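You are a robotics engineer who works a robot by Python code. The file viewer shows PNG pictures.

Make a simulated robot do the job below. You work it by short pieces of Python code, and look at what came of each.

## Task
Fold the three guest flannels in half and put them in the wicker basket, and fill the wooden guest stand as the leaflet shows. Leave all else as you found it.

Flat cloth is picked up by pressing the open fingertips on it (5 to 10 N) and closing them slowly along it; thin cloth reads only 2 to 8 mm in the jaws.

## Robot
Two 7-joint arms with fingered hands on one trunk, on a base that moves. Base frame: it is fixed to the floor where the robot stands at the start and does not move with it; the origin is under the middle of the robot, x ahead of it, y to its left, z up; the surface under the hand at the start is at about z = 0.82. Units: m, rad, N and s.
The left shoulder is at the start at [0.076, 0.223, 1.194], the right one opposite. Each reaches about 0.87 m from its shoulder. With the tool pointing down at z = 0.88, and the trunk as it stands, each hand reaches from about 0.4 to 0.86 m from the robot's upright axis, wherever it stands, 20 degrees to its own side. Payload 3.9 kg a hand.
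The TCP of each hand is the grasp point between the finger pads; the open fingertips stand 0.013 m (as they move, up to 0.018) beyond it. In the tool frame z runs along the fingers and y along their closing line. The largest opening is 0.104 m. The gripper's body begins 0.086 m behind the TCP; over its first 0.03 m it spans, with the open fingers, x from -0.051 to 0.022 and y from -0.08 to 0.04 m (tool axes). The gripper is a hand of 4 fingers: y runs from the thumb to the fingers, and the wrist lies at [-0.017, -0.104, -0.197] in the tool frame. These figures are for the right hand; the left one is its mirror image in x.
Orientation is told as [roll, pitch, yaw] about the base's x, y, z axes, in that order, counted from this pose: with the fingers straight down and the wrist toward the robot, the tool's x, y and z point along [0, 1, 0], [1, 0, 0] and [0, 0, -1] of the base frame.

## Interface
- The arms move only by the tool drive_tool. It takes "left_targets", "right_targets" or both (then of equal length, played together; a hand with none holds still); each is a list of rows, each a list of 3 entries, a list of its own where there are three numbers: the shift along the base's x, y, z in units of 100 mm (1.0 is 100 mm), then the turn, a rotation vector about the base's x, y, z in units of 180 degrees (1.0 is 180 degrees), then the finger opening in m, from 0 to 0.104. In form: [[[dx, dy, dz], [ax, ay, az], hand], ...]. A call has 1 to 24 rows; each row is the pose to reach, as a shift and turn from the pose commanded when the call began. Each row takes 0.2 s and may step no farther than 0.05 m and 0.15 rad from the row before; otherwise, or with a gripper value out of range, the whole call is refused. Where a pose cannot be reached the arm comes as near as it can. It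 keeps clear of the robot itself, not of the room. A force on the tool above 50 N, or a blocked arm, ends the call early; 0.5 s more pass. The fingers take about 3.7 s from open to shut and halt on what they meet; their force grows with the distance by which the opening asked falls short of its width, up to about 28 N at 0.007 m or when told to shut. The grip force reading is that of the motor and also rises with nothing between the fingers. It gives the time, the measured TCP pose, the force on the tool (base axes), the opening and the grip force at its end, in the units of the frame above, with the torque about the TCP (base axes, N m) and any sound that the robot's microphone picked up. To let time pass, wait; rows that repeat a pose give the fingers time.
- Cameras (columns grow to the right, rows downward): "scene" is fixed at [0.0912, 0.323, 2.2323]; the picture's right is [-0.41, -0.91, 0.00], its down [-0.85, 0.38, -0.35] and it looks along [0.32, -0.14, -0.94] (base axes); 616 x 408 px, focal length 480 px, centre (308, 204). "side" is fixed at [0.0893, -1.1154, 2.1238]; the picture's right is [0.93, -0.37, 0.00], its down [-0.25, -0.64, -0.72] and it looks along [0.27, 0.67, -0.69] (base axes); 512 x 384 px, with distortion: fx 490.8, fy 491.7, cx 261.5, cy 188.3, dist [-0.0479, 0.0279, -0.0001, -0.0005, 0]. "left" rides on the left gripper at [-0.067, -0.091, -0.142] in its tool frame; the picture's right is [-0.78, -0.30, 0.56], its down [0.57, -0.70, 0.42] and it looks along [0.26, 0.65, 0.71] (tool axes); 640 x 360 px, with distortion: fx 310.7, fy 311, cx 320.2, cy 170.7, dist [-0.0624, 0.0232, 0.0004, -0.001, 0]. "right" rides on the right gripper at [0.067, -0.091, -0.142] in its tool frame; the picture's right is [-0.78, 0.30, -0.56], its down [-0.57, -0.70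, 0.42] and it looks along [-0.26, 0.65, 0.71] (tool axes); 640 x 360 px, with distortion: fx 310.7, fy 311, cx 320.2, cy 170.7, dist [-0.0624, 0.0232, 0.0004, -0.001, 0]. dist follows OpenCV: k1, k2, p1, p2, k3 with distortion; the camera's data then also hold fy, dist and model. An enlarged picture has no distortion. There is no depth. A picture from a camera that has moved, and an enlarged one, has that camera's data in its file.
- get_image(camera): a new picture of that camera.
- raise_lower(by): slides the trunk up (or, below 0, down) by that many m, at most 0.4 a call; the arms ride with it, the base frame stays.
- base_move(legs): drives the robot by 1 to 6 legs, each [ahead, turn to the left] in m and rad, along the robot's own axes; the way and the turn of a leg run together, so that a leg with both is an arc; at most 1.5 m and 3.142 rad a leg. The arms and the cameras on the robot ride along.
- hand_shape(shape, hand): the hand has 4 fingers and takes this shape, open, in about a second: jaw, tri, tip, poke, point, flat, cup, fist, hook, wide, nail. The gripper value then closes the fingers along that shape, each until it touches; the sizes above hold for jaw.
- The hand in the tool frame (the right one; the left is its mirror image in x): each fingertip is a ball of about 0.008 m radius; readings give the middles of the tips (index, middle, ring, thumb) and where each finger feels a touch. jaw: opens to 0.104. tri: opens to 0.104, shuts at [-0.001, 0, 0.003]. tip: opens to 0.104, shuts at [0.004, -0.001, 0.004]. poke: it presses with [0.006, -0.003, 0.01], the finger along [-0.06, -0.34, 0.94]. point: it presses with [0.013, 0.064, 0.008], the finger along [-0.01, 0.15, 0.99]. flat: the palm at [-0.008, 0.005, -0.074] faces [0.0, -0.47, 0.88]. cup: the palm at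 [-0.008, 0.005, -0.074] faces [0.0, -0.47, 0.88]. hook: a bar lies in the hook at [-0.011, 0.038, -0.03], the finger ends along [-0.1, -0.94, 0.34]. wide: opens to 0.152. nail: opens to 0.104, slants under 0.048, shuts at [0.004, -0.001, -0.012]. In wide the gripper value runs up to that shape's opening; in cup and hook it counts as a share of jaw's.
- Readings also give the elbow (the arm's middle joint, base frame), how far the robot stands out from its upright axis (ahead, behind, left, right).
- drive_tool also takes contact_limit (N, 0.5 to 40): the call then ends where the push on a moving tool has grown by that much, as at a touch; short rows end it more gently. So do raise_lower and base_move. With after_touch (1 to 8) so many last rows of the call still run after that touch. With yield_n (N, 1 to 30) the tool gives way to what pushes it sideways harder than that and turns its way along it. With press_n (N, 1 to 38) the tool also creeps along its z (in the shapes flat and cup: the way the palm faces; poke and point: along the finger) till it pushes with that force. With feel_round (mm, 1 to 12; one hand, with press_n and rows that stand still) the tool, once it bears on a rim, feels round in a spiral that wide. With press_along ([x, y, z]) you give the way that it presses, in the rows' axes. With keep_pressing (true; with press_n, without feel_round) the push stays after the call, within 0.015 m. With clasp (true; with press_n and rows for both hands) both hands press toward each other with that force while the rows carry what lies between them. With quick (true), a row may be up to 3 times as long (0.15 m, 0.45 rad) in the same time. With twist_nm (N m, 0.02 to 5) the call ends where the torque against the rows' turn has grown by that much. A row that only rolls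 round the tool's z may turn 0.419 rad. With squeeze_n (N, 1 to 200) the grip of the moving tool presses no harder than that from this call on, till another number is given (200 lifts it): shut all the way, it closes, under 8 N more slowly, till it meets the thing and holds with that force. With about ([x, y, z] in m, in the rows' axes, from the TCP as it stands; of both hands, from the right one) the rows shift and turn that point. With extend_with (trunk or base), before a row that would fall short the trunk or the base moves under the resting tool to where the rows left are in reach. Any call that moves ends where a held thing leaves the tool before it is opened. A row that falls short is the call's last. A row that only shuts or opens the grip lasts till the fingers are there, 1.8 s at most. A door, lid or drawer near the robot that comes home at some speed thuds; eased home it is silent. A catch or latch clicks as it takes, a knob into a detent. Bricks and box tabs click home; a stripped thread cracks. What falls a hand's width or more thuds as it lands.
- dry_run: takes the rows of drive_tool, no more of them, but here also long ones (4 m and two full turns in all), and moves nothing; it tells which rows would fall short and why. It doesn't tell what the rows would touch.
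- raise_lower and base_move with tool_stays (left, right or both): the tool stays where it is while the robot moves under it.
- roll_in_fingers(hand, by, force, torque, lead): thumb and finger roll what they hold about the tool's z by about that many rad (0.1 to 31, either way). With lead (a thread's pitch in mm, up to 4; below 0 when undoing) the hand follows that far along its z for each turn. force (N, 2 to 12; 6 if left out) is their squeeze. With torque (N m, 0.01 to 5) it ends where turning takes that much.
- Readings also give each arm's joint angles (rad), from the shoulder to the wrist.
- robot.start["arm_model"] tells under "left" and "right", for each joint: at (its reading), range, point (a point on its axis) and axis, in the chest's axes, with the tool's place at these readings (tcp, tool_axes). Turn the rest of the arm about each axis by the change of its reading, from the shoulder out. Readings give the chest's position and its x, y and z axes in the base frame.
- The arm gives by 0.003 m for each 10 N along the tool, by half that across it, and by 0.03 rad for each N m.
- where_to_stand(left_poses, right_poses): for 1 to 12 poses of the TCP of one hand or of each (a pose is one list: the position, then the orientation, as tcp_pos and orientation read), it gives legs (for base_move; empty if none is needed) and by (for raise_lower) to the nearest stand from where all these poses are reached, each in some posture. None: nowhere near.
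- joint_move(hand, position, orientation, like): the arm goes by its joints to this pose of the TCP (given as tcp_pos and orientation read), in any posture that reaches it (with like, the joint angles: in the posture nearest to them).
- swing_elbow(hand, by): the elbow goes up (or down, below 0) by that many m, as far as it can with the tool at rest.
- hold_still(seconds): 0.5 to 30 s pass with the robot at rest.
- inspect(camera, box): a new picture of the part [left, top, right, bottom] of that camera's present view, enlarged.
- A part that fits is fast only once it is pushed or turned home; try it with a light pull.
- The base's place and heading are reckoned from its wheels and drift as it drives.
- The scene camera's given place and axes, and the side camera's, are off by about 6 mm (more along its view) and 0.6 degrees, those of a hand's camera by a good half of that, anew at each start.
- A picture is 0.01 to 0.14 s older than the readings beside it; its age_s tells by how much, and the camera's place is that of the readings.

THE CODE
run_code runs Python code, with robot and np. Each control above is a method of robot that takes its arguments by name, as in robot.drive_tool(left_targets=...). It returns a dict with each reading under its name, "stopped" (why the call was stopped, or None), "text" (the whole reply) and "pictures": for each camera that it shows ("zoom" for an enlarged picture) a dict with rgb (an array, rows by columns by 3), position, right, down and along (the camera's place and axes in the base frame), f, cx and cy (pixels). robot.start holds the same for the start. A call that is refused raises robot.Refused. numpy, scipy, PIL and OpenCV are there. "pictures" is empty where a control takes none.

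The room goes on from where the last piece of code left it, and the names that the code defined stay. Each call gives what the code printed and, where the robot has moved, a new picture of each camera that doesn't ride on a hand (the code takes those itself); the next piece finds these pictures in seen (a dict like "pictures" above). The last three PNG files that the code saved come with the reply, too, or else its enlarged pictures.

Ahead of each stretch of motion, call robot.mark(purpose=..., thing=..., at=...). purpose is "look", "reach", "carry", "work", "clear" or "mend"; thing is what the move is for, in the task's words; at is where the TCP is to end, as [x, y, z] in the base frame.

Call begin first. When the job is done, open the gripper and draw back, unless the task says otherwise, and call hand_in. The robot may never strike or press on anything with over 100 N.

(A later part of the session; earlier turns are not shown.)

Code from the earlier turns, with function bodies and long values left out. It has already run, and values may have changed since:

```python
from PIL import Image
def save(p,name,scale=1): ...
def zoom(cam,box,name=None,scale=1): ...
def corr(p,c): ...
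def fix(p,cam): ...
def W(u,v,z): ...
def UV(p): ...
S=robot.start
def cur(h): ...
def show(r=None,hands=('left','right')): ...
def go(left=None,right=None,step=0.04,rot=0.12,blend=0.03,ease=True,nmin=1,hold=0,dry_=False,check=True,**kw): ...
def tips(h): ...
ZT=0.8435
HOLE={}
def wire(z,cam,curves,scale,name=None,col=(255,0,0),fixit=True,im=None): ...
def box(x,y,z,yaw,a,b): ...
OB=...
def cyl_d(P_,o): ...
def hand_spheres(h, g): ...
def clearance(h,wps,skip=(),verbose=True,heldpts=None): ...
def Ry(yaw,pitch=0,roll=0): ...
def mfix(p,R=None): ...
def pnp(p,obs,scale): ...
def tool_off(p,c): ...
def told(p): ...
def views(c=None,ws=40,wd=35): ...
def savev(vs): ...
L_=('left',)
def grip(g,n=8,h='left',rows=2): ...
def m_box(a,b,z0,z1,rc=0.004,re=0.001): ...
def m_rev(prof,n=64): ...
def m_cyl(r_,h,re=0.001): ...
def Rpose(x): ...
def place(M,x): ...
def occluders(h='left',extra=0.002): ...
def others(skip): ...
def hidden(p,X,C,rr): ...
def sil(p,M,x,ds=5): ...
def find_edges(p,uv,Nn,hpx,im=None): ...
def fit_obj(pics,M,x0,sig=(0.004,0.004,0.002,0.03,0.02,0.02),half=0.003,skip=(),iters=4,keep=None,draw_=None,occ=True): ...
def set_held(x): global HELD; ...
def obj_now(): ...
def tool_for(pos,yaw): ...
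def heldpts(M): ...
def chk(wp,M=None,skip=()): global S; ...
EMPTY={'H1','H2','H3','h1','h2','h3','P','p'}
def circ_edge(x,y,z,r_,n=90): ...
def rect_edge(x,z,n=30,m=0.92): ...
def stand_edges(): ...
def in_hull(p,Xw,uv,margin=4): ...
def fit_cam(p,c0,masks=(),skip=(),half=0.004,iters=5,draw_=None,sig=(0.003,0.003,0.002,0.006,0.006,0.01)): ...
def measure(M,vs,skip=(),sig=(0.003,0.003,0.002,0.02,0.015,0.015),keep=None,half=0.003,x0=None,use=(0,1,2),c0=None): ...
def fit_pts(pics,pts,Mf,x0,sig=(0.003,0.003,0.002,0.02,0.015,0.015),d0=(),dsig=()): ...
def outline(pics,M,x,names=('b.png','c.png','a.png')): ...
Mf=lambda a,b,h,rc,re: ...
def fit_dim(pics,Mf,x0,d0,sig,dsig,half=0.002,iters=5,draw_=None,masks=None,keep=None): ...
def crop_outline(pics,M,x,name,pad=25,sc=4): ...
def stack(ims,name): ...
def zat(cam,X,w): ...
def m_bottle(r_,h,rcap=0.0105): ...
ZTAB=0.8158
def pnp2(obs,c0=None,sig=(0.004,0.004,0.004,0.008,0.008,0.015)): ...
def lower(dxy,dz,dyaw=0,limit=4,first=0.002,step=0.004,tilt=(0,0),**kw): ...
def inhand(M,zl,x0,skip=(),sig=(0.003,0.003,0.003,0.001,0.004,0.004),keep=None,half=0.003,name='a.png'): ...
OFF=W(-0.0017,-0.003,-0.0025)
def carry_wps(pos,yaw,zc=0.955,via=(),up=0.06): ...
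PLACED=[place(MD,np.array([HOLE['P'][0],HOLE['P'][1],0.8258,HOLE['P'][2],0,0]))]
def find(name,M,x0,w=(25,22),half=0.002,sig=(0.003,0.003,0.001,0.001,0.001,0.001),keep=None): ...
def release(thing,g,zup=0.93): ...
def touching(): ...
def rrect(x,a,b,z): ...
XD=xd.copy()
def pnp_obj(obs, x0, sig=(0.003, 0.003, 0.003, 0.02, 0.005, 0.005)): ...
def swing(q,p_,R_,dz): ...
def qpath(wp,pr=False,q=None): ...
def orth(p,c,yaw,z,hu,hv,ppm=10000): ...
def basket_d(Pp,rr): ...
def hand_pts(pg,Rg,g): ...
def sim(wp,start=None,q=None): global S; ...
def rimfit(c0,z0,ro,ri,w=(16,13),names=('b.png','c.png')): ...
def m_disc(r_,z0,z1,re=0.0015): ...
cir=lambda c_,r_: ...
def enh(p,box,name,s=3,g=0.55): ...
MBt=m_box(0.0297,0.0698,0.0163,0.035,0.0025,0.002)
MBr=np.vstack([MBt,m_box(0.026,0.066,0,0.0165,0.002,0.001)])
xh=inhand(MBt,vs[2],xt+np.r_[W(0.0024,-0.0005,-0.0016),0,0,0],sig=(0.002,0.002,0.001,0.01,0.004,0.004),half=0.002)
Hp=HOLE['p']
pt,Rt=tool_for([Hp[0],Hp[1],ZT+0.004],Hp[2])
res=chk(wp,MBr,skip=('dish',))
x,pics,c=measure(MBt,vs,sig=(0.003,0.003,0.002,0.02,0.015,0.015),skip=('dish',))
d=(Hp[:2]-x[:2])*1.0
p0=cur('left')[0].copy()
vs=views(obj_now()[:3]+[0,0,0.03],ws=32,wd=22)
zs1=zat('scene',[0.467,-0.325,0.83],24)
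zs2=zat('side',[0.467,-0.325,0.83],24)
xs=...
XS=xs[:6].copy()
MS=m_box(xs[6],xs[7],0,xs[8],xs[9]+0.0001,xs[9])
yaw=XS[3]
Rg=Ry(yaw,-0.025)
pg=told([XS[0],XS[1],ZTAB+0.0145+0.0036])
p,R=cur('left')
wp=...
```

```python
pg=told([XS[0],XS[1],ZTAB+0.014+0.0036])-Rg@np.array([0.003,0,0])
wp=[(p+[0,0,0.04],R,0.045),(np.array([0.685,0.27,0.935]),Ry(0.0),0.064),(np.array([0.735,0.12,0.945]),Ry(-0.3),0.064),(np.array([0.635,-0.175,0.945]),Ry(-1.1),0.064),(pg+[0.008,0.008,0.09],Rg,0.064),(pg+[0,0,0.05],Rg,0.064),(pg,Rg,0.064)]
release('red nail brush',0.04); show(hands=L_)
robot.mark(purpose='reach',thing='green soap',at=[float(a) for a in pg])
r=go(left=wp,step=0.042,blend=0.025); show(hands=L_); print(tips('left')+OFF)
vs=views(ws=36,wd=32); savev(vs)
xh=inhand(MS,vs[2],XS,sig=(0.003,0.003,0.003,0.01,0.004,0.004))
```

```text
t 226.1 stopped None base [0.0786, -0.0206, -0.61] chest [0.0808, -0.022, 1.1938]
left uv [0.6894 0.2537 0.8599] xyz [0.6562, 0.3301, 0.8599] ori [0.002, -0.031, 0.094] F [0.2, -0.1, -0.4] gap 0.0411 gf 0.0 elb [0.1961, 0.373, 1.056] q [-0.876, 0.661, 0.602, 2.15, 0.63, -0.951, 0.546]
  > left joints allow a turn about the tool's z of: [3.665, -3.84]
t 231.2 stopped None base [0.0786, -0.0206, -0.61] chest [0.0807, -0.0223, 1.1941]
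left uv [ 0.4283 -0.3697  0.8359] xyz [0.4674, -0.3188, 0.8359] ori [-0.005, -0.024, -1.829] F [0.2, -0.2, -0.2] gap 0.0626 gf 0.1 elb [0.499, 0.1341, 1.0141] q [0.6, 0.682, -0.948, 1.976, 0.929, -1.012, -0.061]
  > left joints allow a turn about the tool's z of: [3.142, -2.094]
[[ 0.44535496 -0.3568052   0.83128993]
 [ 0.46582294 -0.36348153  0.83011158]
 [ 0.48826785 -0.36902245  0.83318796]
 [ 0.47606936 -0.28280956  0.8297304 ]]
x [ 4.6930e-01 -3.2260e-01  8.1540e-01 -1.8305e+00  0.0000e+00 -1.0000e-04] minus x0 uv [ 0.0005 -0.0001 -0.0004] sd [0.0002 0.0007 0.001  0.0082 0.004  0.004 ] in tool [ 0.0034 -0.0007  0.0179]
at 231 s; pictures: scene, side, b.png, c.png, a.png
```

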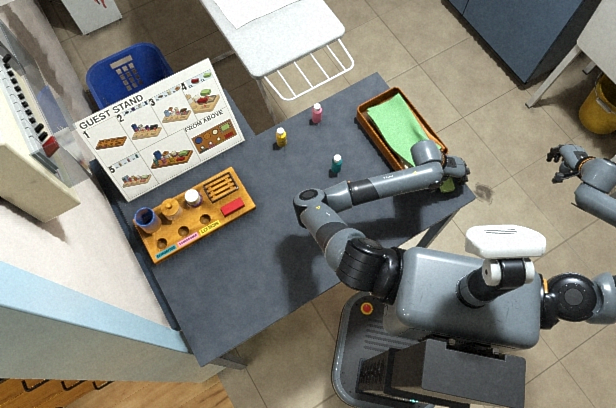

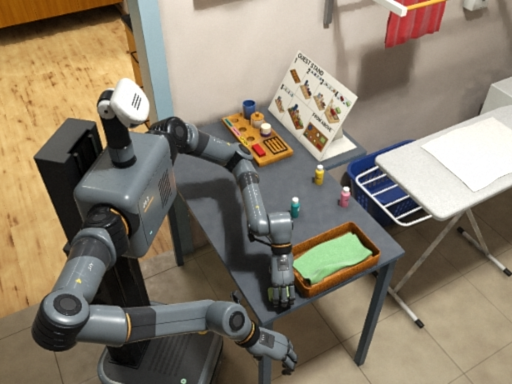

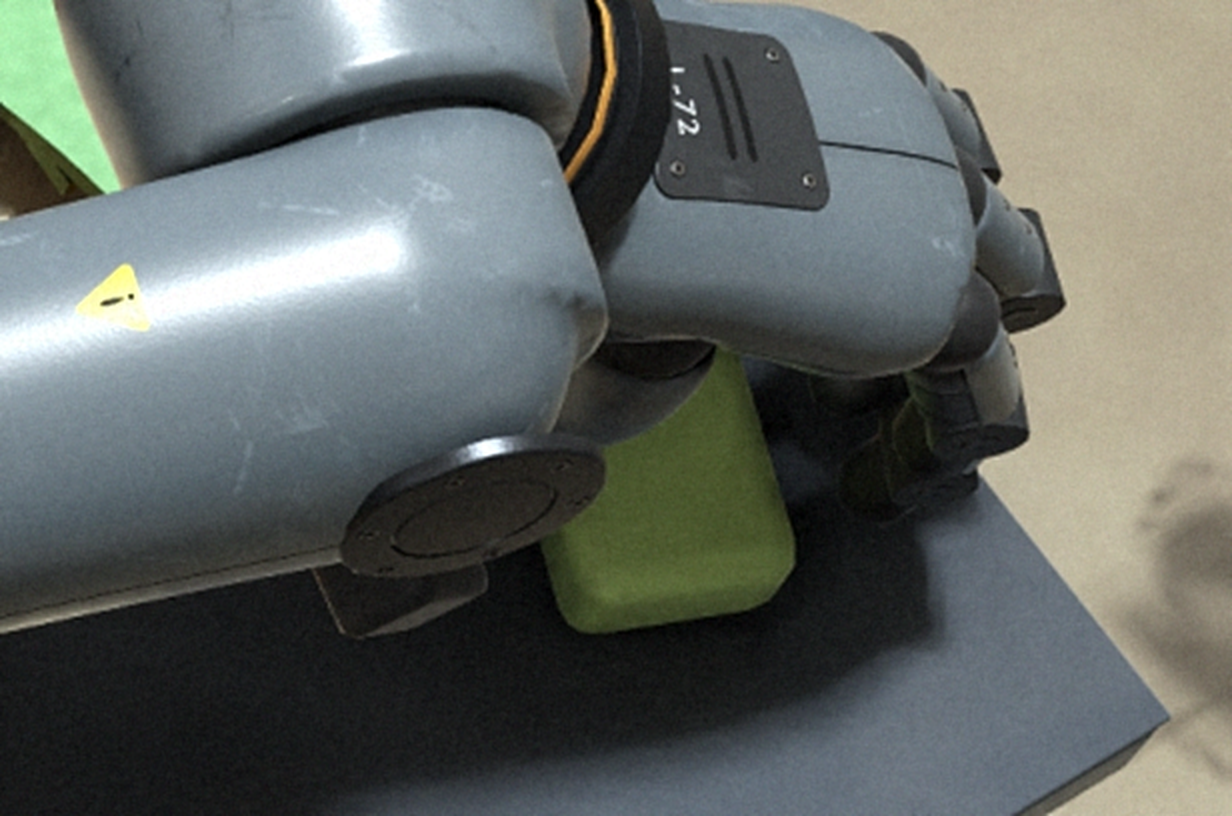

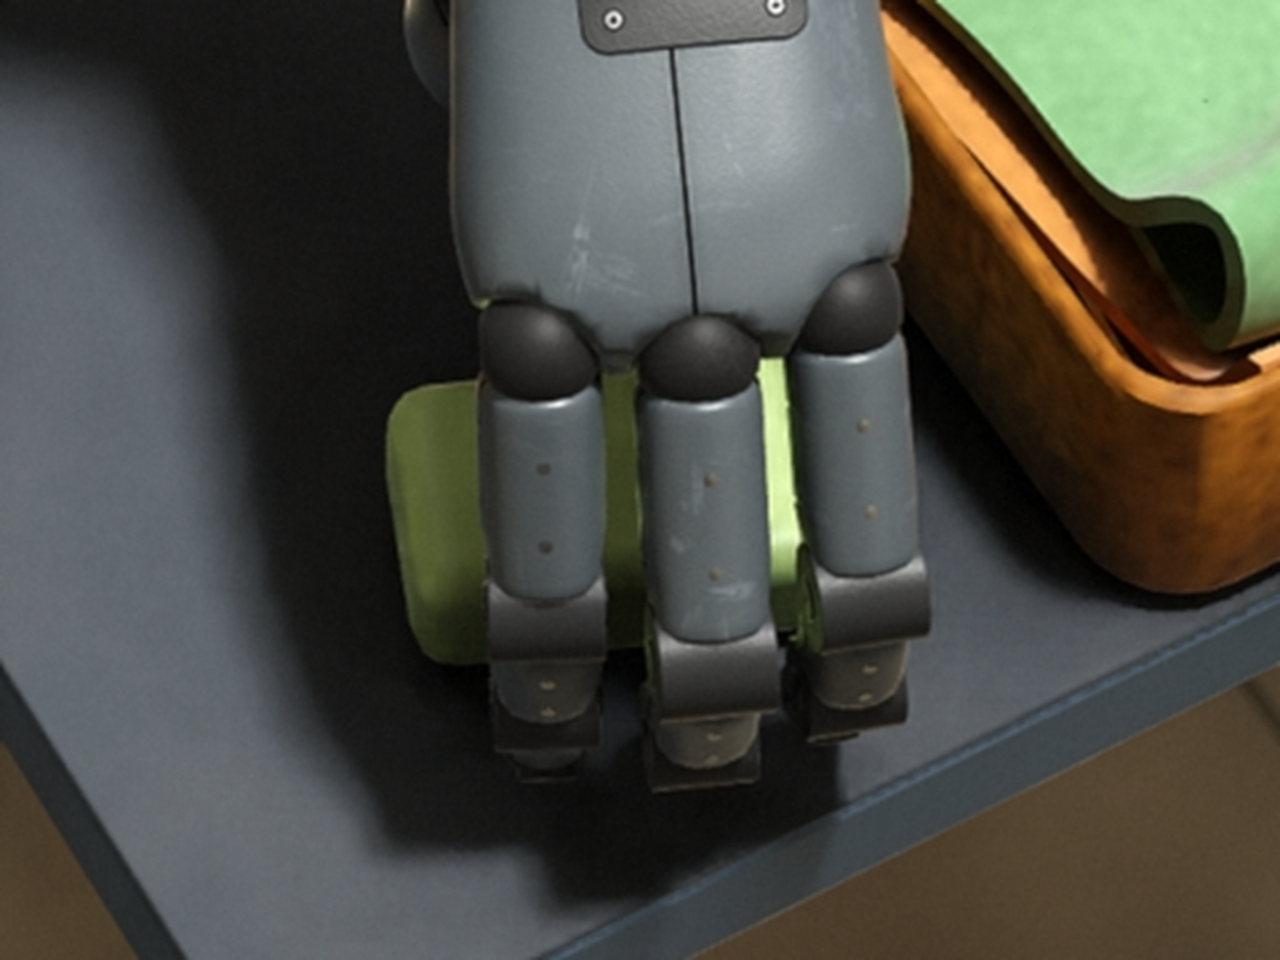

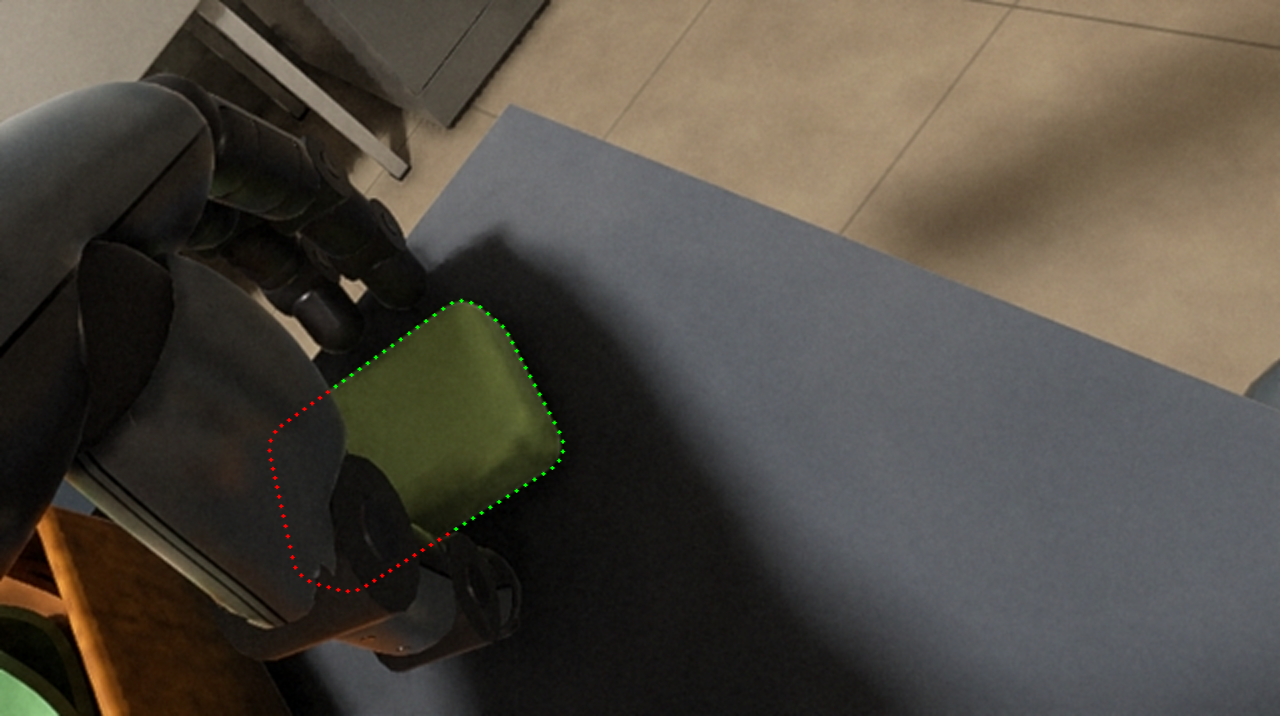

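```python
r=grip(0.031,8); show(hands=L_); print(S['left_fingertips'],touching())
zl_=zoom('left',[230,70,590,340]); xh=inhand(MS,zl_,xh,sig=(0.002,0.002,0.001,0.03,0.01,0.01),half=0.002)
z1=zat('scene',[0.695,0.333,0.85],32); z2=zat('side',[0.695,0.333,0.85],27)
xb2,sd=fit_obj([z1,z2],MBt,np.r_[Hp[:2],0.8235,Hp[2],0,0],sig=(0.001,0.001,0.002,0.02,0.02,0.02),half=0.0015,skip=('brush','dish'),keep=lambda I,Xw:I[:,2]>0.025,draw_=['b.png','c.png']); print('brush',xb2.round(4),sd.round(4))
for p_,nm,sc in((z1,'b.png',2),(z2,'c.png',2.5)): wire(p_,None,[rrect(np.r_[XD[:2],0.8265,XD[3],0,0],0.056,0.085,0.016)],sc,nm,fixit=False,im=np.array(Image.open(nm)),col=(0,0,255))
```

```text
t 232.6 stopped None base [0.0786, -0.0206, -0.61] chest [0.0808, -0.0222, 1.194]
left uv [ 0.4286 -0.3693  0.836 ] xyz [0.4677, -0.3184, 0.836] ori [-0.004, -0.024, -1.829] F [0.2, -0.4, -0.3] gap 0.0384 gf 7.7 elb [0.499, 0.1341, 1.0141] q [0.6, 0.682, -0.948, 1.977, 0.929, -1.012, -0.059]
  > left_touch: [[-0.0087, 0.0215, 0.0033], [0.0108, 0.0199, 0.004], [0.031, 0.0189, 0.0004], [0.0002, -0.022, 0.0026]]
  > left joints allow a turn about the tool's z of: [3.142, -2.094]
[[-0.0088, 0.027, 0.0041], [0.0109, 0.0269, 0.0044], [0.0312, 0.0253, 0.0006], [0.0001, -0.0287, 0.0033]] 4
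x [ 4.6920e-01 -3.2310e-01  8.1540e-01 -1.8062e+00  4.0000e-04  8.0000e-04] minus x0 uv [-0.0002 -0.0004 -0.    ] sd [0.0002 0.0006 0.0008 0.0139 0.0097 0.0096] in tool [0.0032 0.0003 0.0181]
brush [ 0.657   0.3289  0.8225  0.1147 -0.0037  0.0044] [0.0005 0.0004 0.0004 0.0072 0.0123 0.0159]
at 233 s; pictures: scene, side, a.png, b.png, c.png
```

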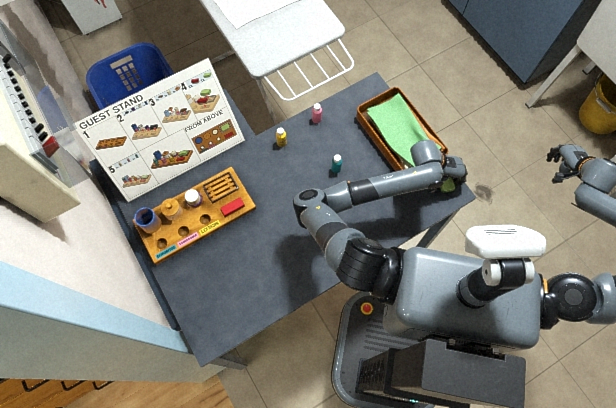

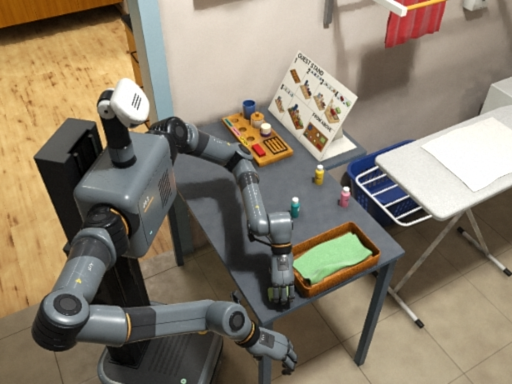

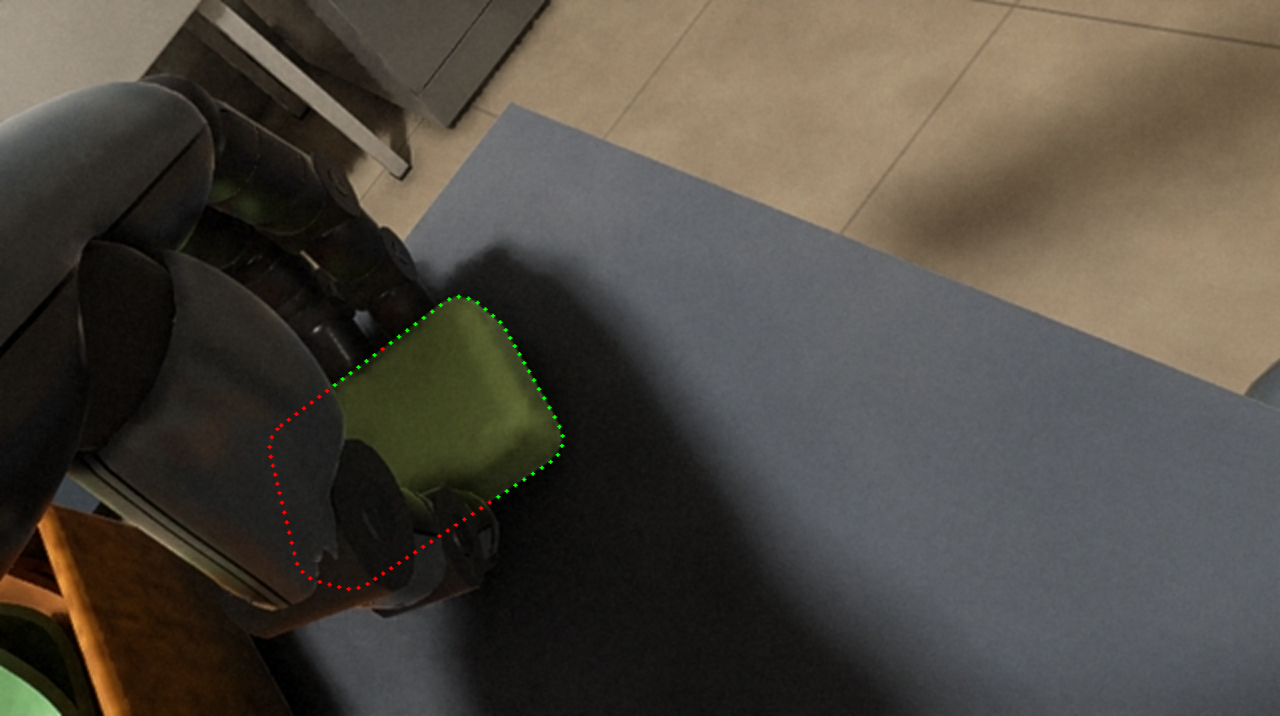

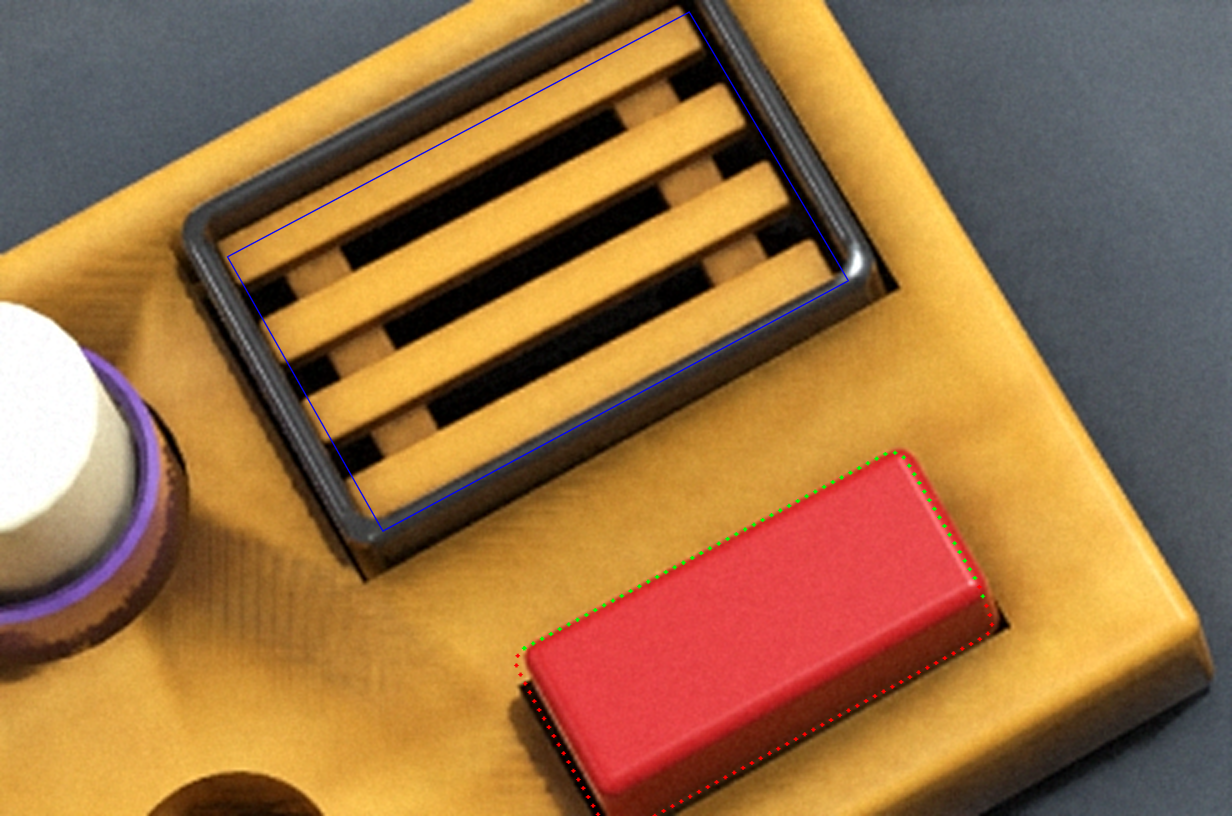

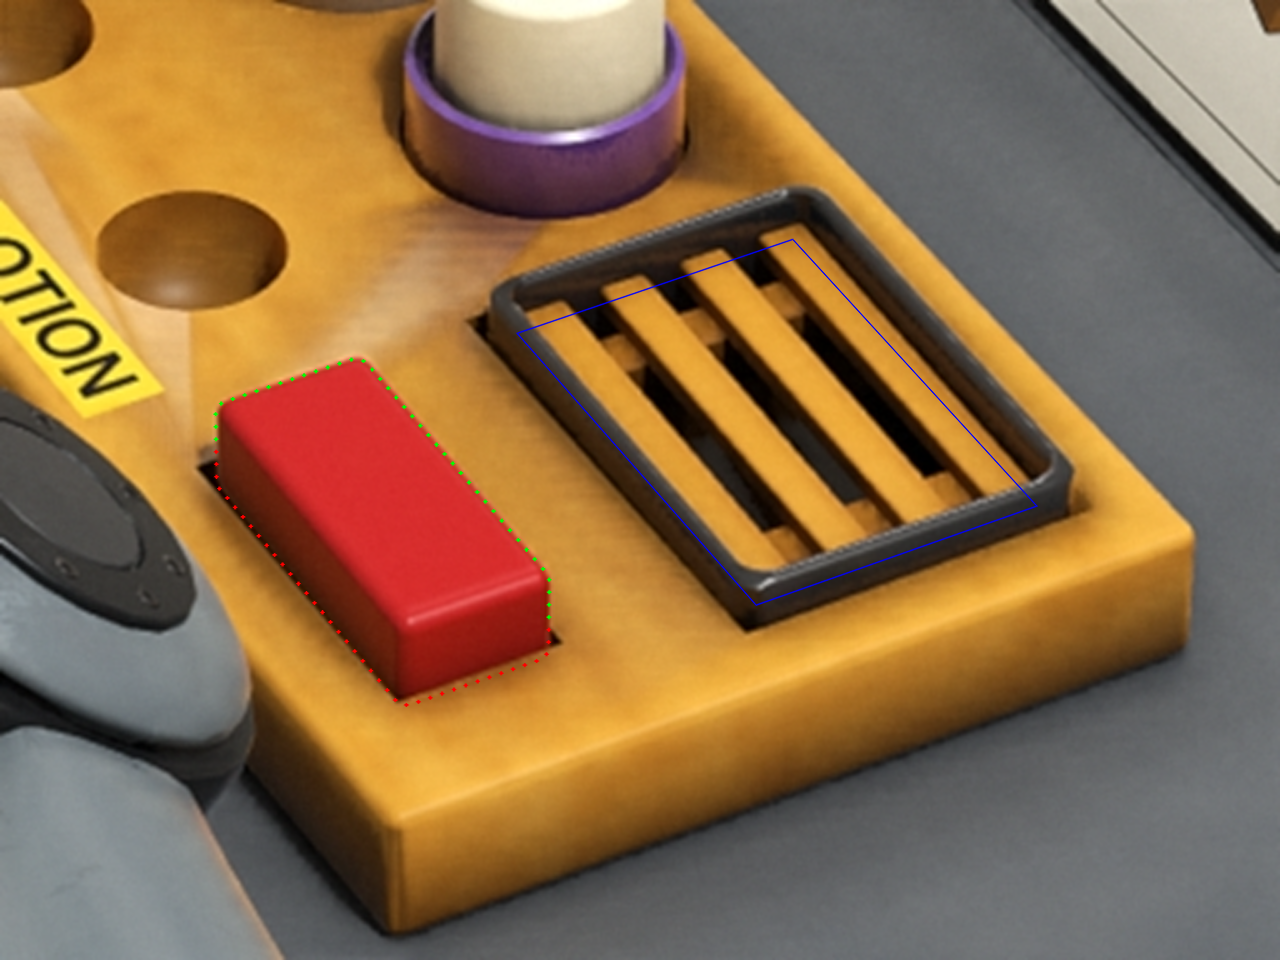

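```python
set_held(xh); p,R=cur('left')
tgt=XD[:3]+W(0.0003,0.0003,0)
pt,Rt=tool_for([tgt[0],tgt[1],0.853],XD[3]+0.003); print(pt)
wp=[(p+[0,0,0.05],R),(p+[0.01,0.01,0.095],R),(np.array([0.635,-0.175,0.955]),Ry(-1.1,-0.024)),(np.array([0.745,0.14,0.95]),Ry(-0.3,-0.024)),(pt+[0,-0.025,0.04],Rt),(pt+[0,0,0.02],Rt),(pt,Rt)]
res=chk(wp,MS,skip=('dish',)); print([np.round(a_,2) for a_ in sim(wp)]); assert min(v for k,v in res.items() if k!='ikerr')>0.005
robot.mark(purpose='carry',thing='green soap',at=[float(pt[0]),float(pt[1]),float(pt[2]-0.009)])
r=go(left=wp,step=0.04,blend=0.02); show(hands=L_); print(S['left_fingertips'])
vs=views(obj_now()[:3]+[0,0,0.008],ws=32,wd=22)
x,pics,c=measure(MS,vs,sig=(0.003,0.003,0.002,0.02,0.015,0.015),skip=('dish',))
print('to dish uv',UV(np.r_[tgt[:2]-x[:2],0]),'dyaw',XD[3]-x[3])
```

```text
[0.7359958  0.33849174 0.87361216]
left {'hand-brush': 0.013, 'held-brush': 0.029, 'ikerr': 0.0} elbow [0.276 0.387 1.072] q [-0.72  0.91  0.55  1.91  0.74 -0.94  0.59]
[array([-0.73,  0.92,  0.56,  1.91,  0.75, -0.94,  0.59]), array([0.28, 0.39, 1.08]), np.float64(0.22), np.float64(1.12), np.float64(0.0), np.float64(6.51)]
t 238.5 stopped None base [0.0786, -0.0206, -0.61] chest [0.0812, -0.0219, 1.1938]
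left uv [0.7702 0.2533 0.8734] xyz [0.7366, 0.3389, 0.8734] ori [-0.002, -0.023, 0.1] F [0.1, 0.0, -1.4] gap 0.0377 gf 8.4 elb [0.277, 0.384, 1.0659] q [-0.7, 0.892, 0.571, 1.904, 0.745, -0.969, 0.562]
  > left_touch: [[-0.0087, 0.0211, 0.0035], [0.0113, 0.0198, 0.0049], [0.0309, 0.0194, 0.001], [0.0007, -0.022, 0.003]]
  > left joints allow a turn about the tool's z of: [3.316, -1.571]
[[-0.0088, 0.027, 0.0041], [0.0108, 0.026, 0.0047], [0.0319, 0.0258, 0.0005], [0.0001, -0.0287, 0.0033]]
numpy/_core/fromnumeric.py:3860: RuntimeWarning: Mean of empty slice.
  return _methods._mean(a, axis=axis, dtype=dtype,
numpy/_core/_methods.py:144: RuntimeWarning: invalid value encountered in scalar divide
  ret = ret.dtype.type(ret / rcount)
Traceback (most recent call last):
  File "code135", line 9, in <module>
    x,pics,c=measure(MS,vs,sig=(0.003,0.003,0.002,0.02,0.015,0.015),skip=('dish',))
             ~~~~~~~^^^^^^^^^^^^^^^^^^^^^^^^^^^^^^^^^^^^^^^^^^^^^^^^^^^^^^^^^^^^^^^
  File "code65", line 30, in measure
    ql,c,info,im=fit_cam(mfix(vs[2]),np.r_[OFF,0,0,0] if c0 is None else c0,masks=[place(M,x0)]+PLACED,skip=skip,draw_=True); print('cam',(c[:3]*1000).round(1),np.degrees(c[3:]).round(2),info,'tool off',UV(tool_off(mfix(vs[2]),c)))
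                 ~~~~~~~^^^^^^^^^^^^^^^^^^^^^^^^^^^^^^^^^^^^^^^^^^^^^^^^^^^^^^^^^^^^^^^^^^^^^^^^^^^^^^^^^^^^^^^^^^^^^^^^^^^^
  File "code65", line 18, in fit_cam
    E,w=find_edges(q,uv,Nn,max(2.5,half*ppm)); w=w*~hidden(q,X,C,rr)
        ~~~~~~~~~~^^^^^^^^^^^^^^^^^^^^^^^^^^^
  File "code63", line 41, in find_edges
    Q=uv[:,None]+o*tn[:,None]+ts[None,:,None]*Nn[:,None]-0.5; sm=sm+cv2.remap(im,Q[...,0].astype(np.float32),Q[...,1].astype(np.float32),cv2.INTER_LINEAR)/3
                                                                    ~~~~~~~~~^^^^^^^^^^^^^^^^^^^^^^^^^^^^^^^^^^^^^^^^^^^^^^^^^^^^^^^^^^^^^^^^^^^^^^^^^^^^^
cv2.error: OpenCV(4.12.0) /io/opencv/modules/imgproc/src/imgwarp.cpp:1703: error: (-215:Assertion failed) !_map1.empty() in function 'remap'
at 239 s; pictures: scene, side, 601_zoom.png, 602_zoom.png, 603_zoom.png
```

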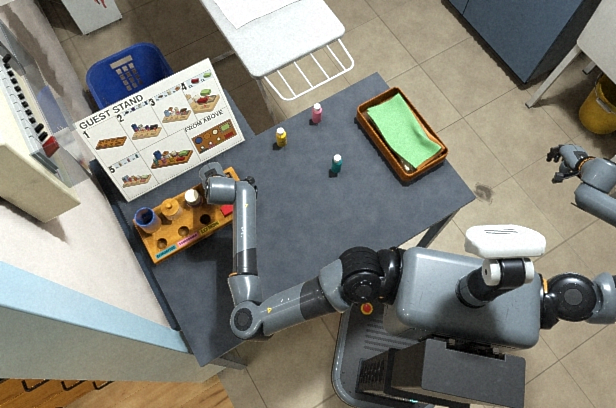

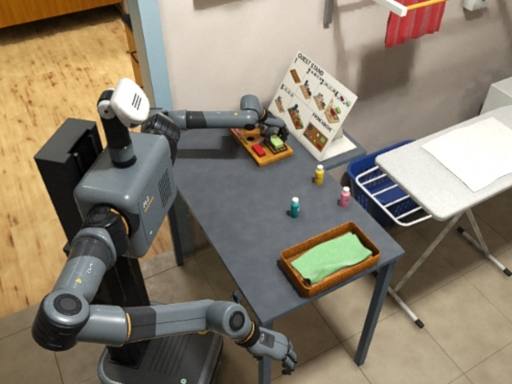

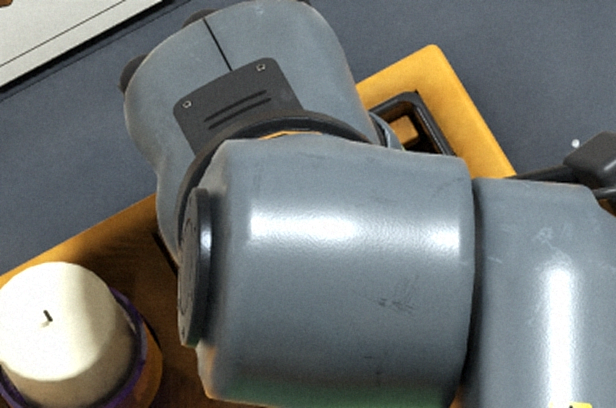

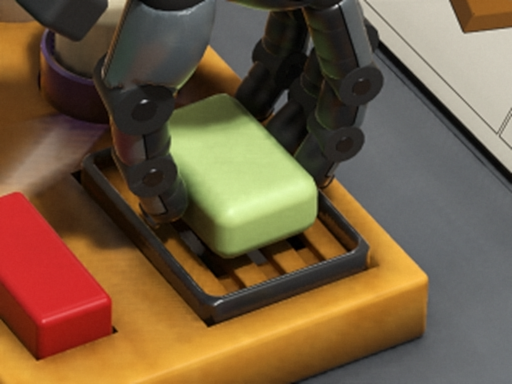

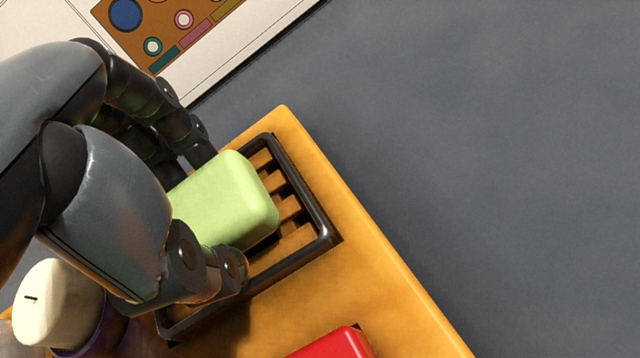

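```python
ql=corr(mfix(vs[2]),np.r_[W(-0.0015,-0.0037,-0.0026),0,0,0])
x,sd=fit_obj([fix(vs[1],'side'),ql],MS,obj_now(),sig=(0.003,0.003,0.002,0.02,0.015,0.015),skip=('dish','brush'),draw_=['c.png','a.png'])
print(x.round(4),sd.round(4),'to dish uv',UV(np.r_[tgt[:2]-x[:2],0]),'dyaw',XD[3]-x[3])
```

```text
[ 0.7355  0.3373  0.8523  0.1269 -0.0077 -0.0042] [0.0003 0.0003 0.0003 0.0087 0.0081 0.0124] to dish uv [-0.0003  0.0012  0.    ] dyaw -0.007919381201005271
at 239 s; pictures: c.png, a.png
```

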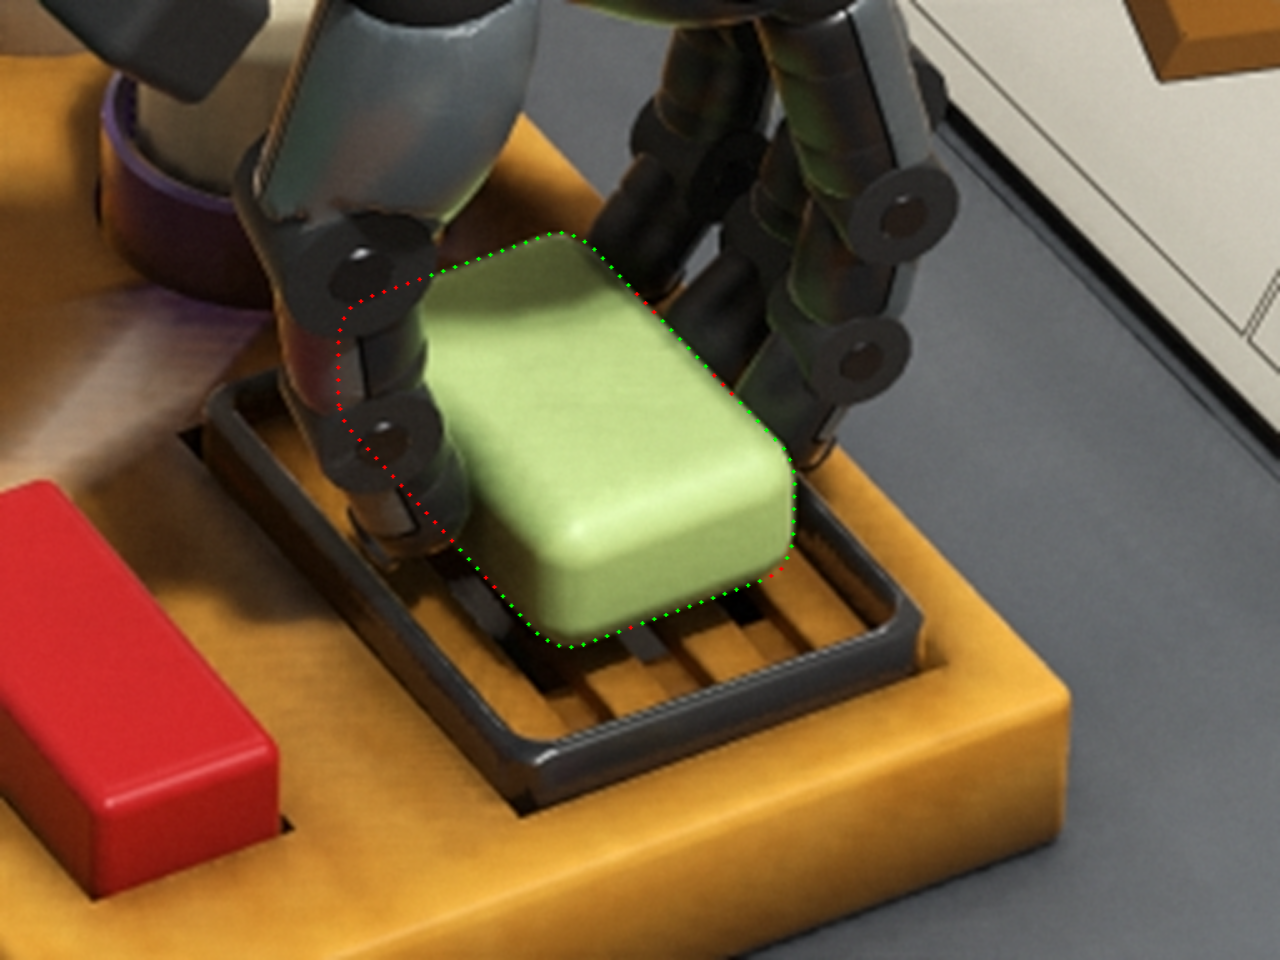

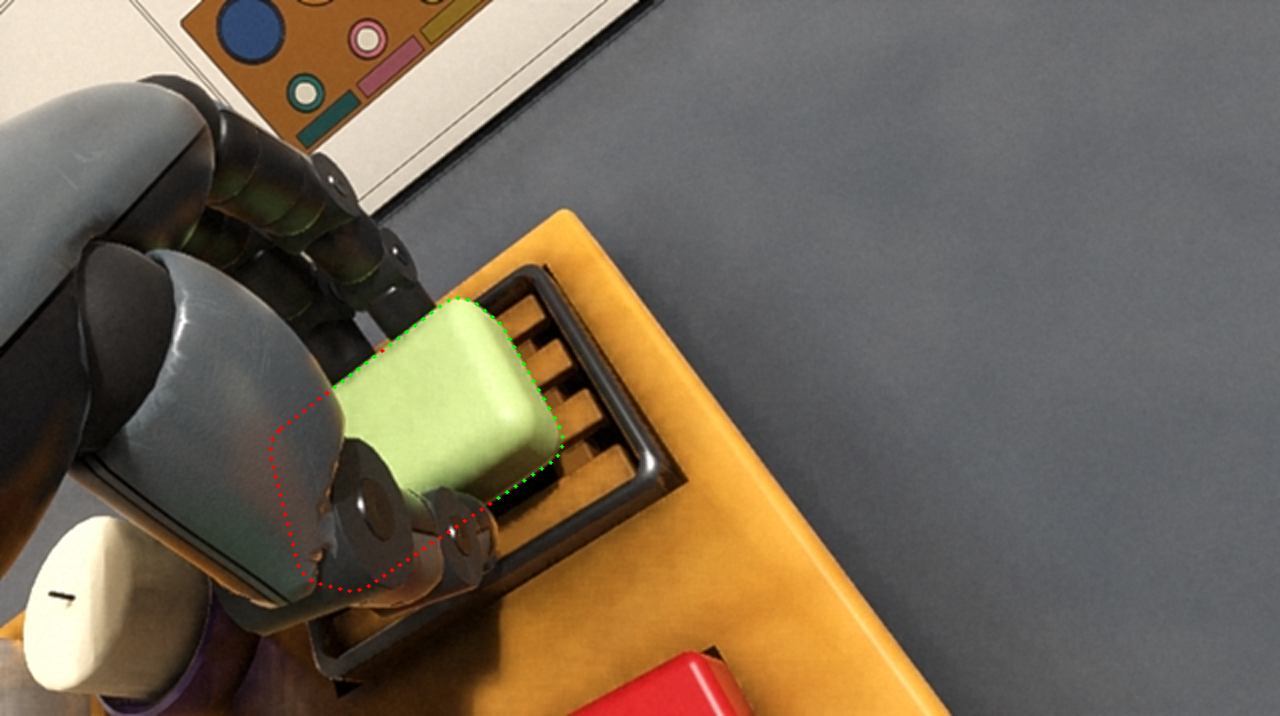

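```python
set_held(x); p0=cur('left')[0].copy()
r=lower(W(0,0.001,0)[:2],0.011,limit=3,first=0.002,step=0.003)
print('moved uv',UV(cur('left')[0]-p0),'obj',obj_now().round(4))
vs=views(obj_now()[:3]+[0,0,0.012],ws=32,wd=22); save(vs[1],'a.png',2.5)
zoom('scene',[148,143,200,177],'b.png',2); zoom('side',[286,66,346,111],'c.png',2.5)
```

```text
went down 0.0055
t 240.1 stopped stopped in row 5 (left hand): the force on the tool changed by as much as was asked; the commanded pose now lies on the row's line, as far along as the tool got base [0.0786, -0.0206, -0.61] chest [0.0808, -0.022, 1.1933]
left uv [0.7701 0.2543 0.8679] xyz [0.7364, 0.3398, 0.8679] ori [-0.002, -0.021, 0.1] F [0.1, 0.1, 0.3] gap 0.0377 gf 8.0 elb [0.2779, 0.3849, 1.068] q [-0.705, 0.901, 0.555, 1.894, 0.745, -0.948, 0.571]
  > left_touch: [[-0.0087, 0.021, 0.0042], [0.011, 0.0207, 0.0042], [0.0301, 0.0197, 0.0012], [0.0003, -0.0232, 0.0037]]
  > left joints allow a turn about the tool's z of: [3.316, -1.571]
  > stopped in row 5 (left hand): the force on the tool changed by as much as was asked; the commanded pose now lies on the row's line, as far along as the tool got
moved uv [-0.0001  0.0009 -0.0055] obj [ 0.7353  0.3382  0.8468  0.1269 -0.0079 -0.0022]
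at 240 s; pictures: scene, side, a.png, b.png, c.png
```

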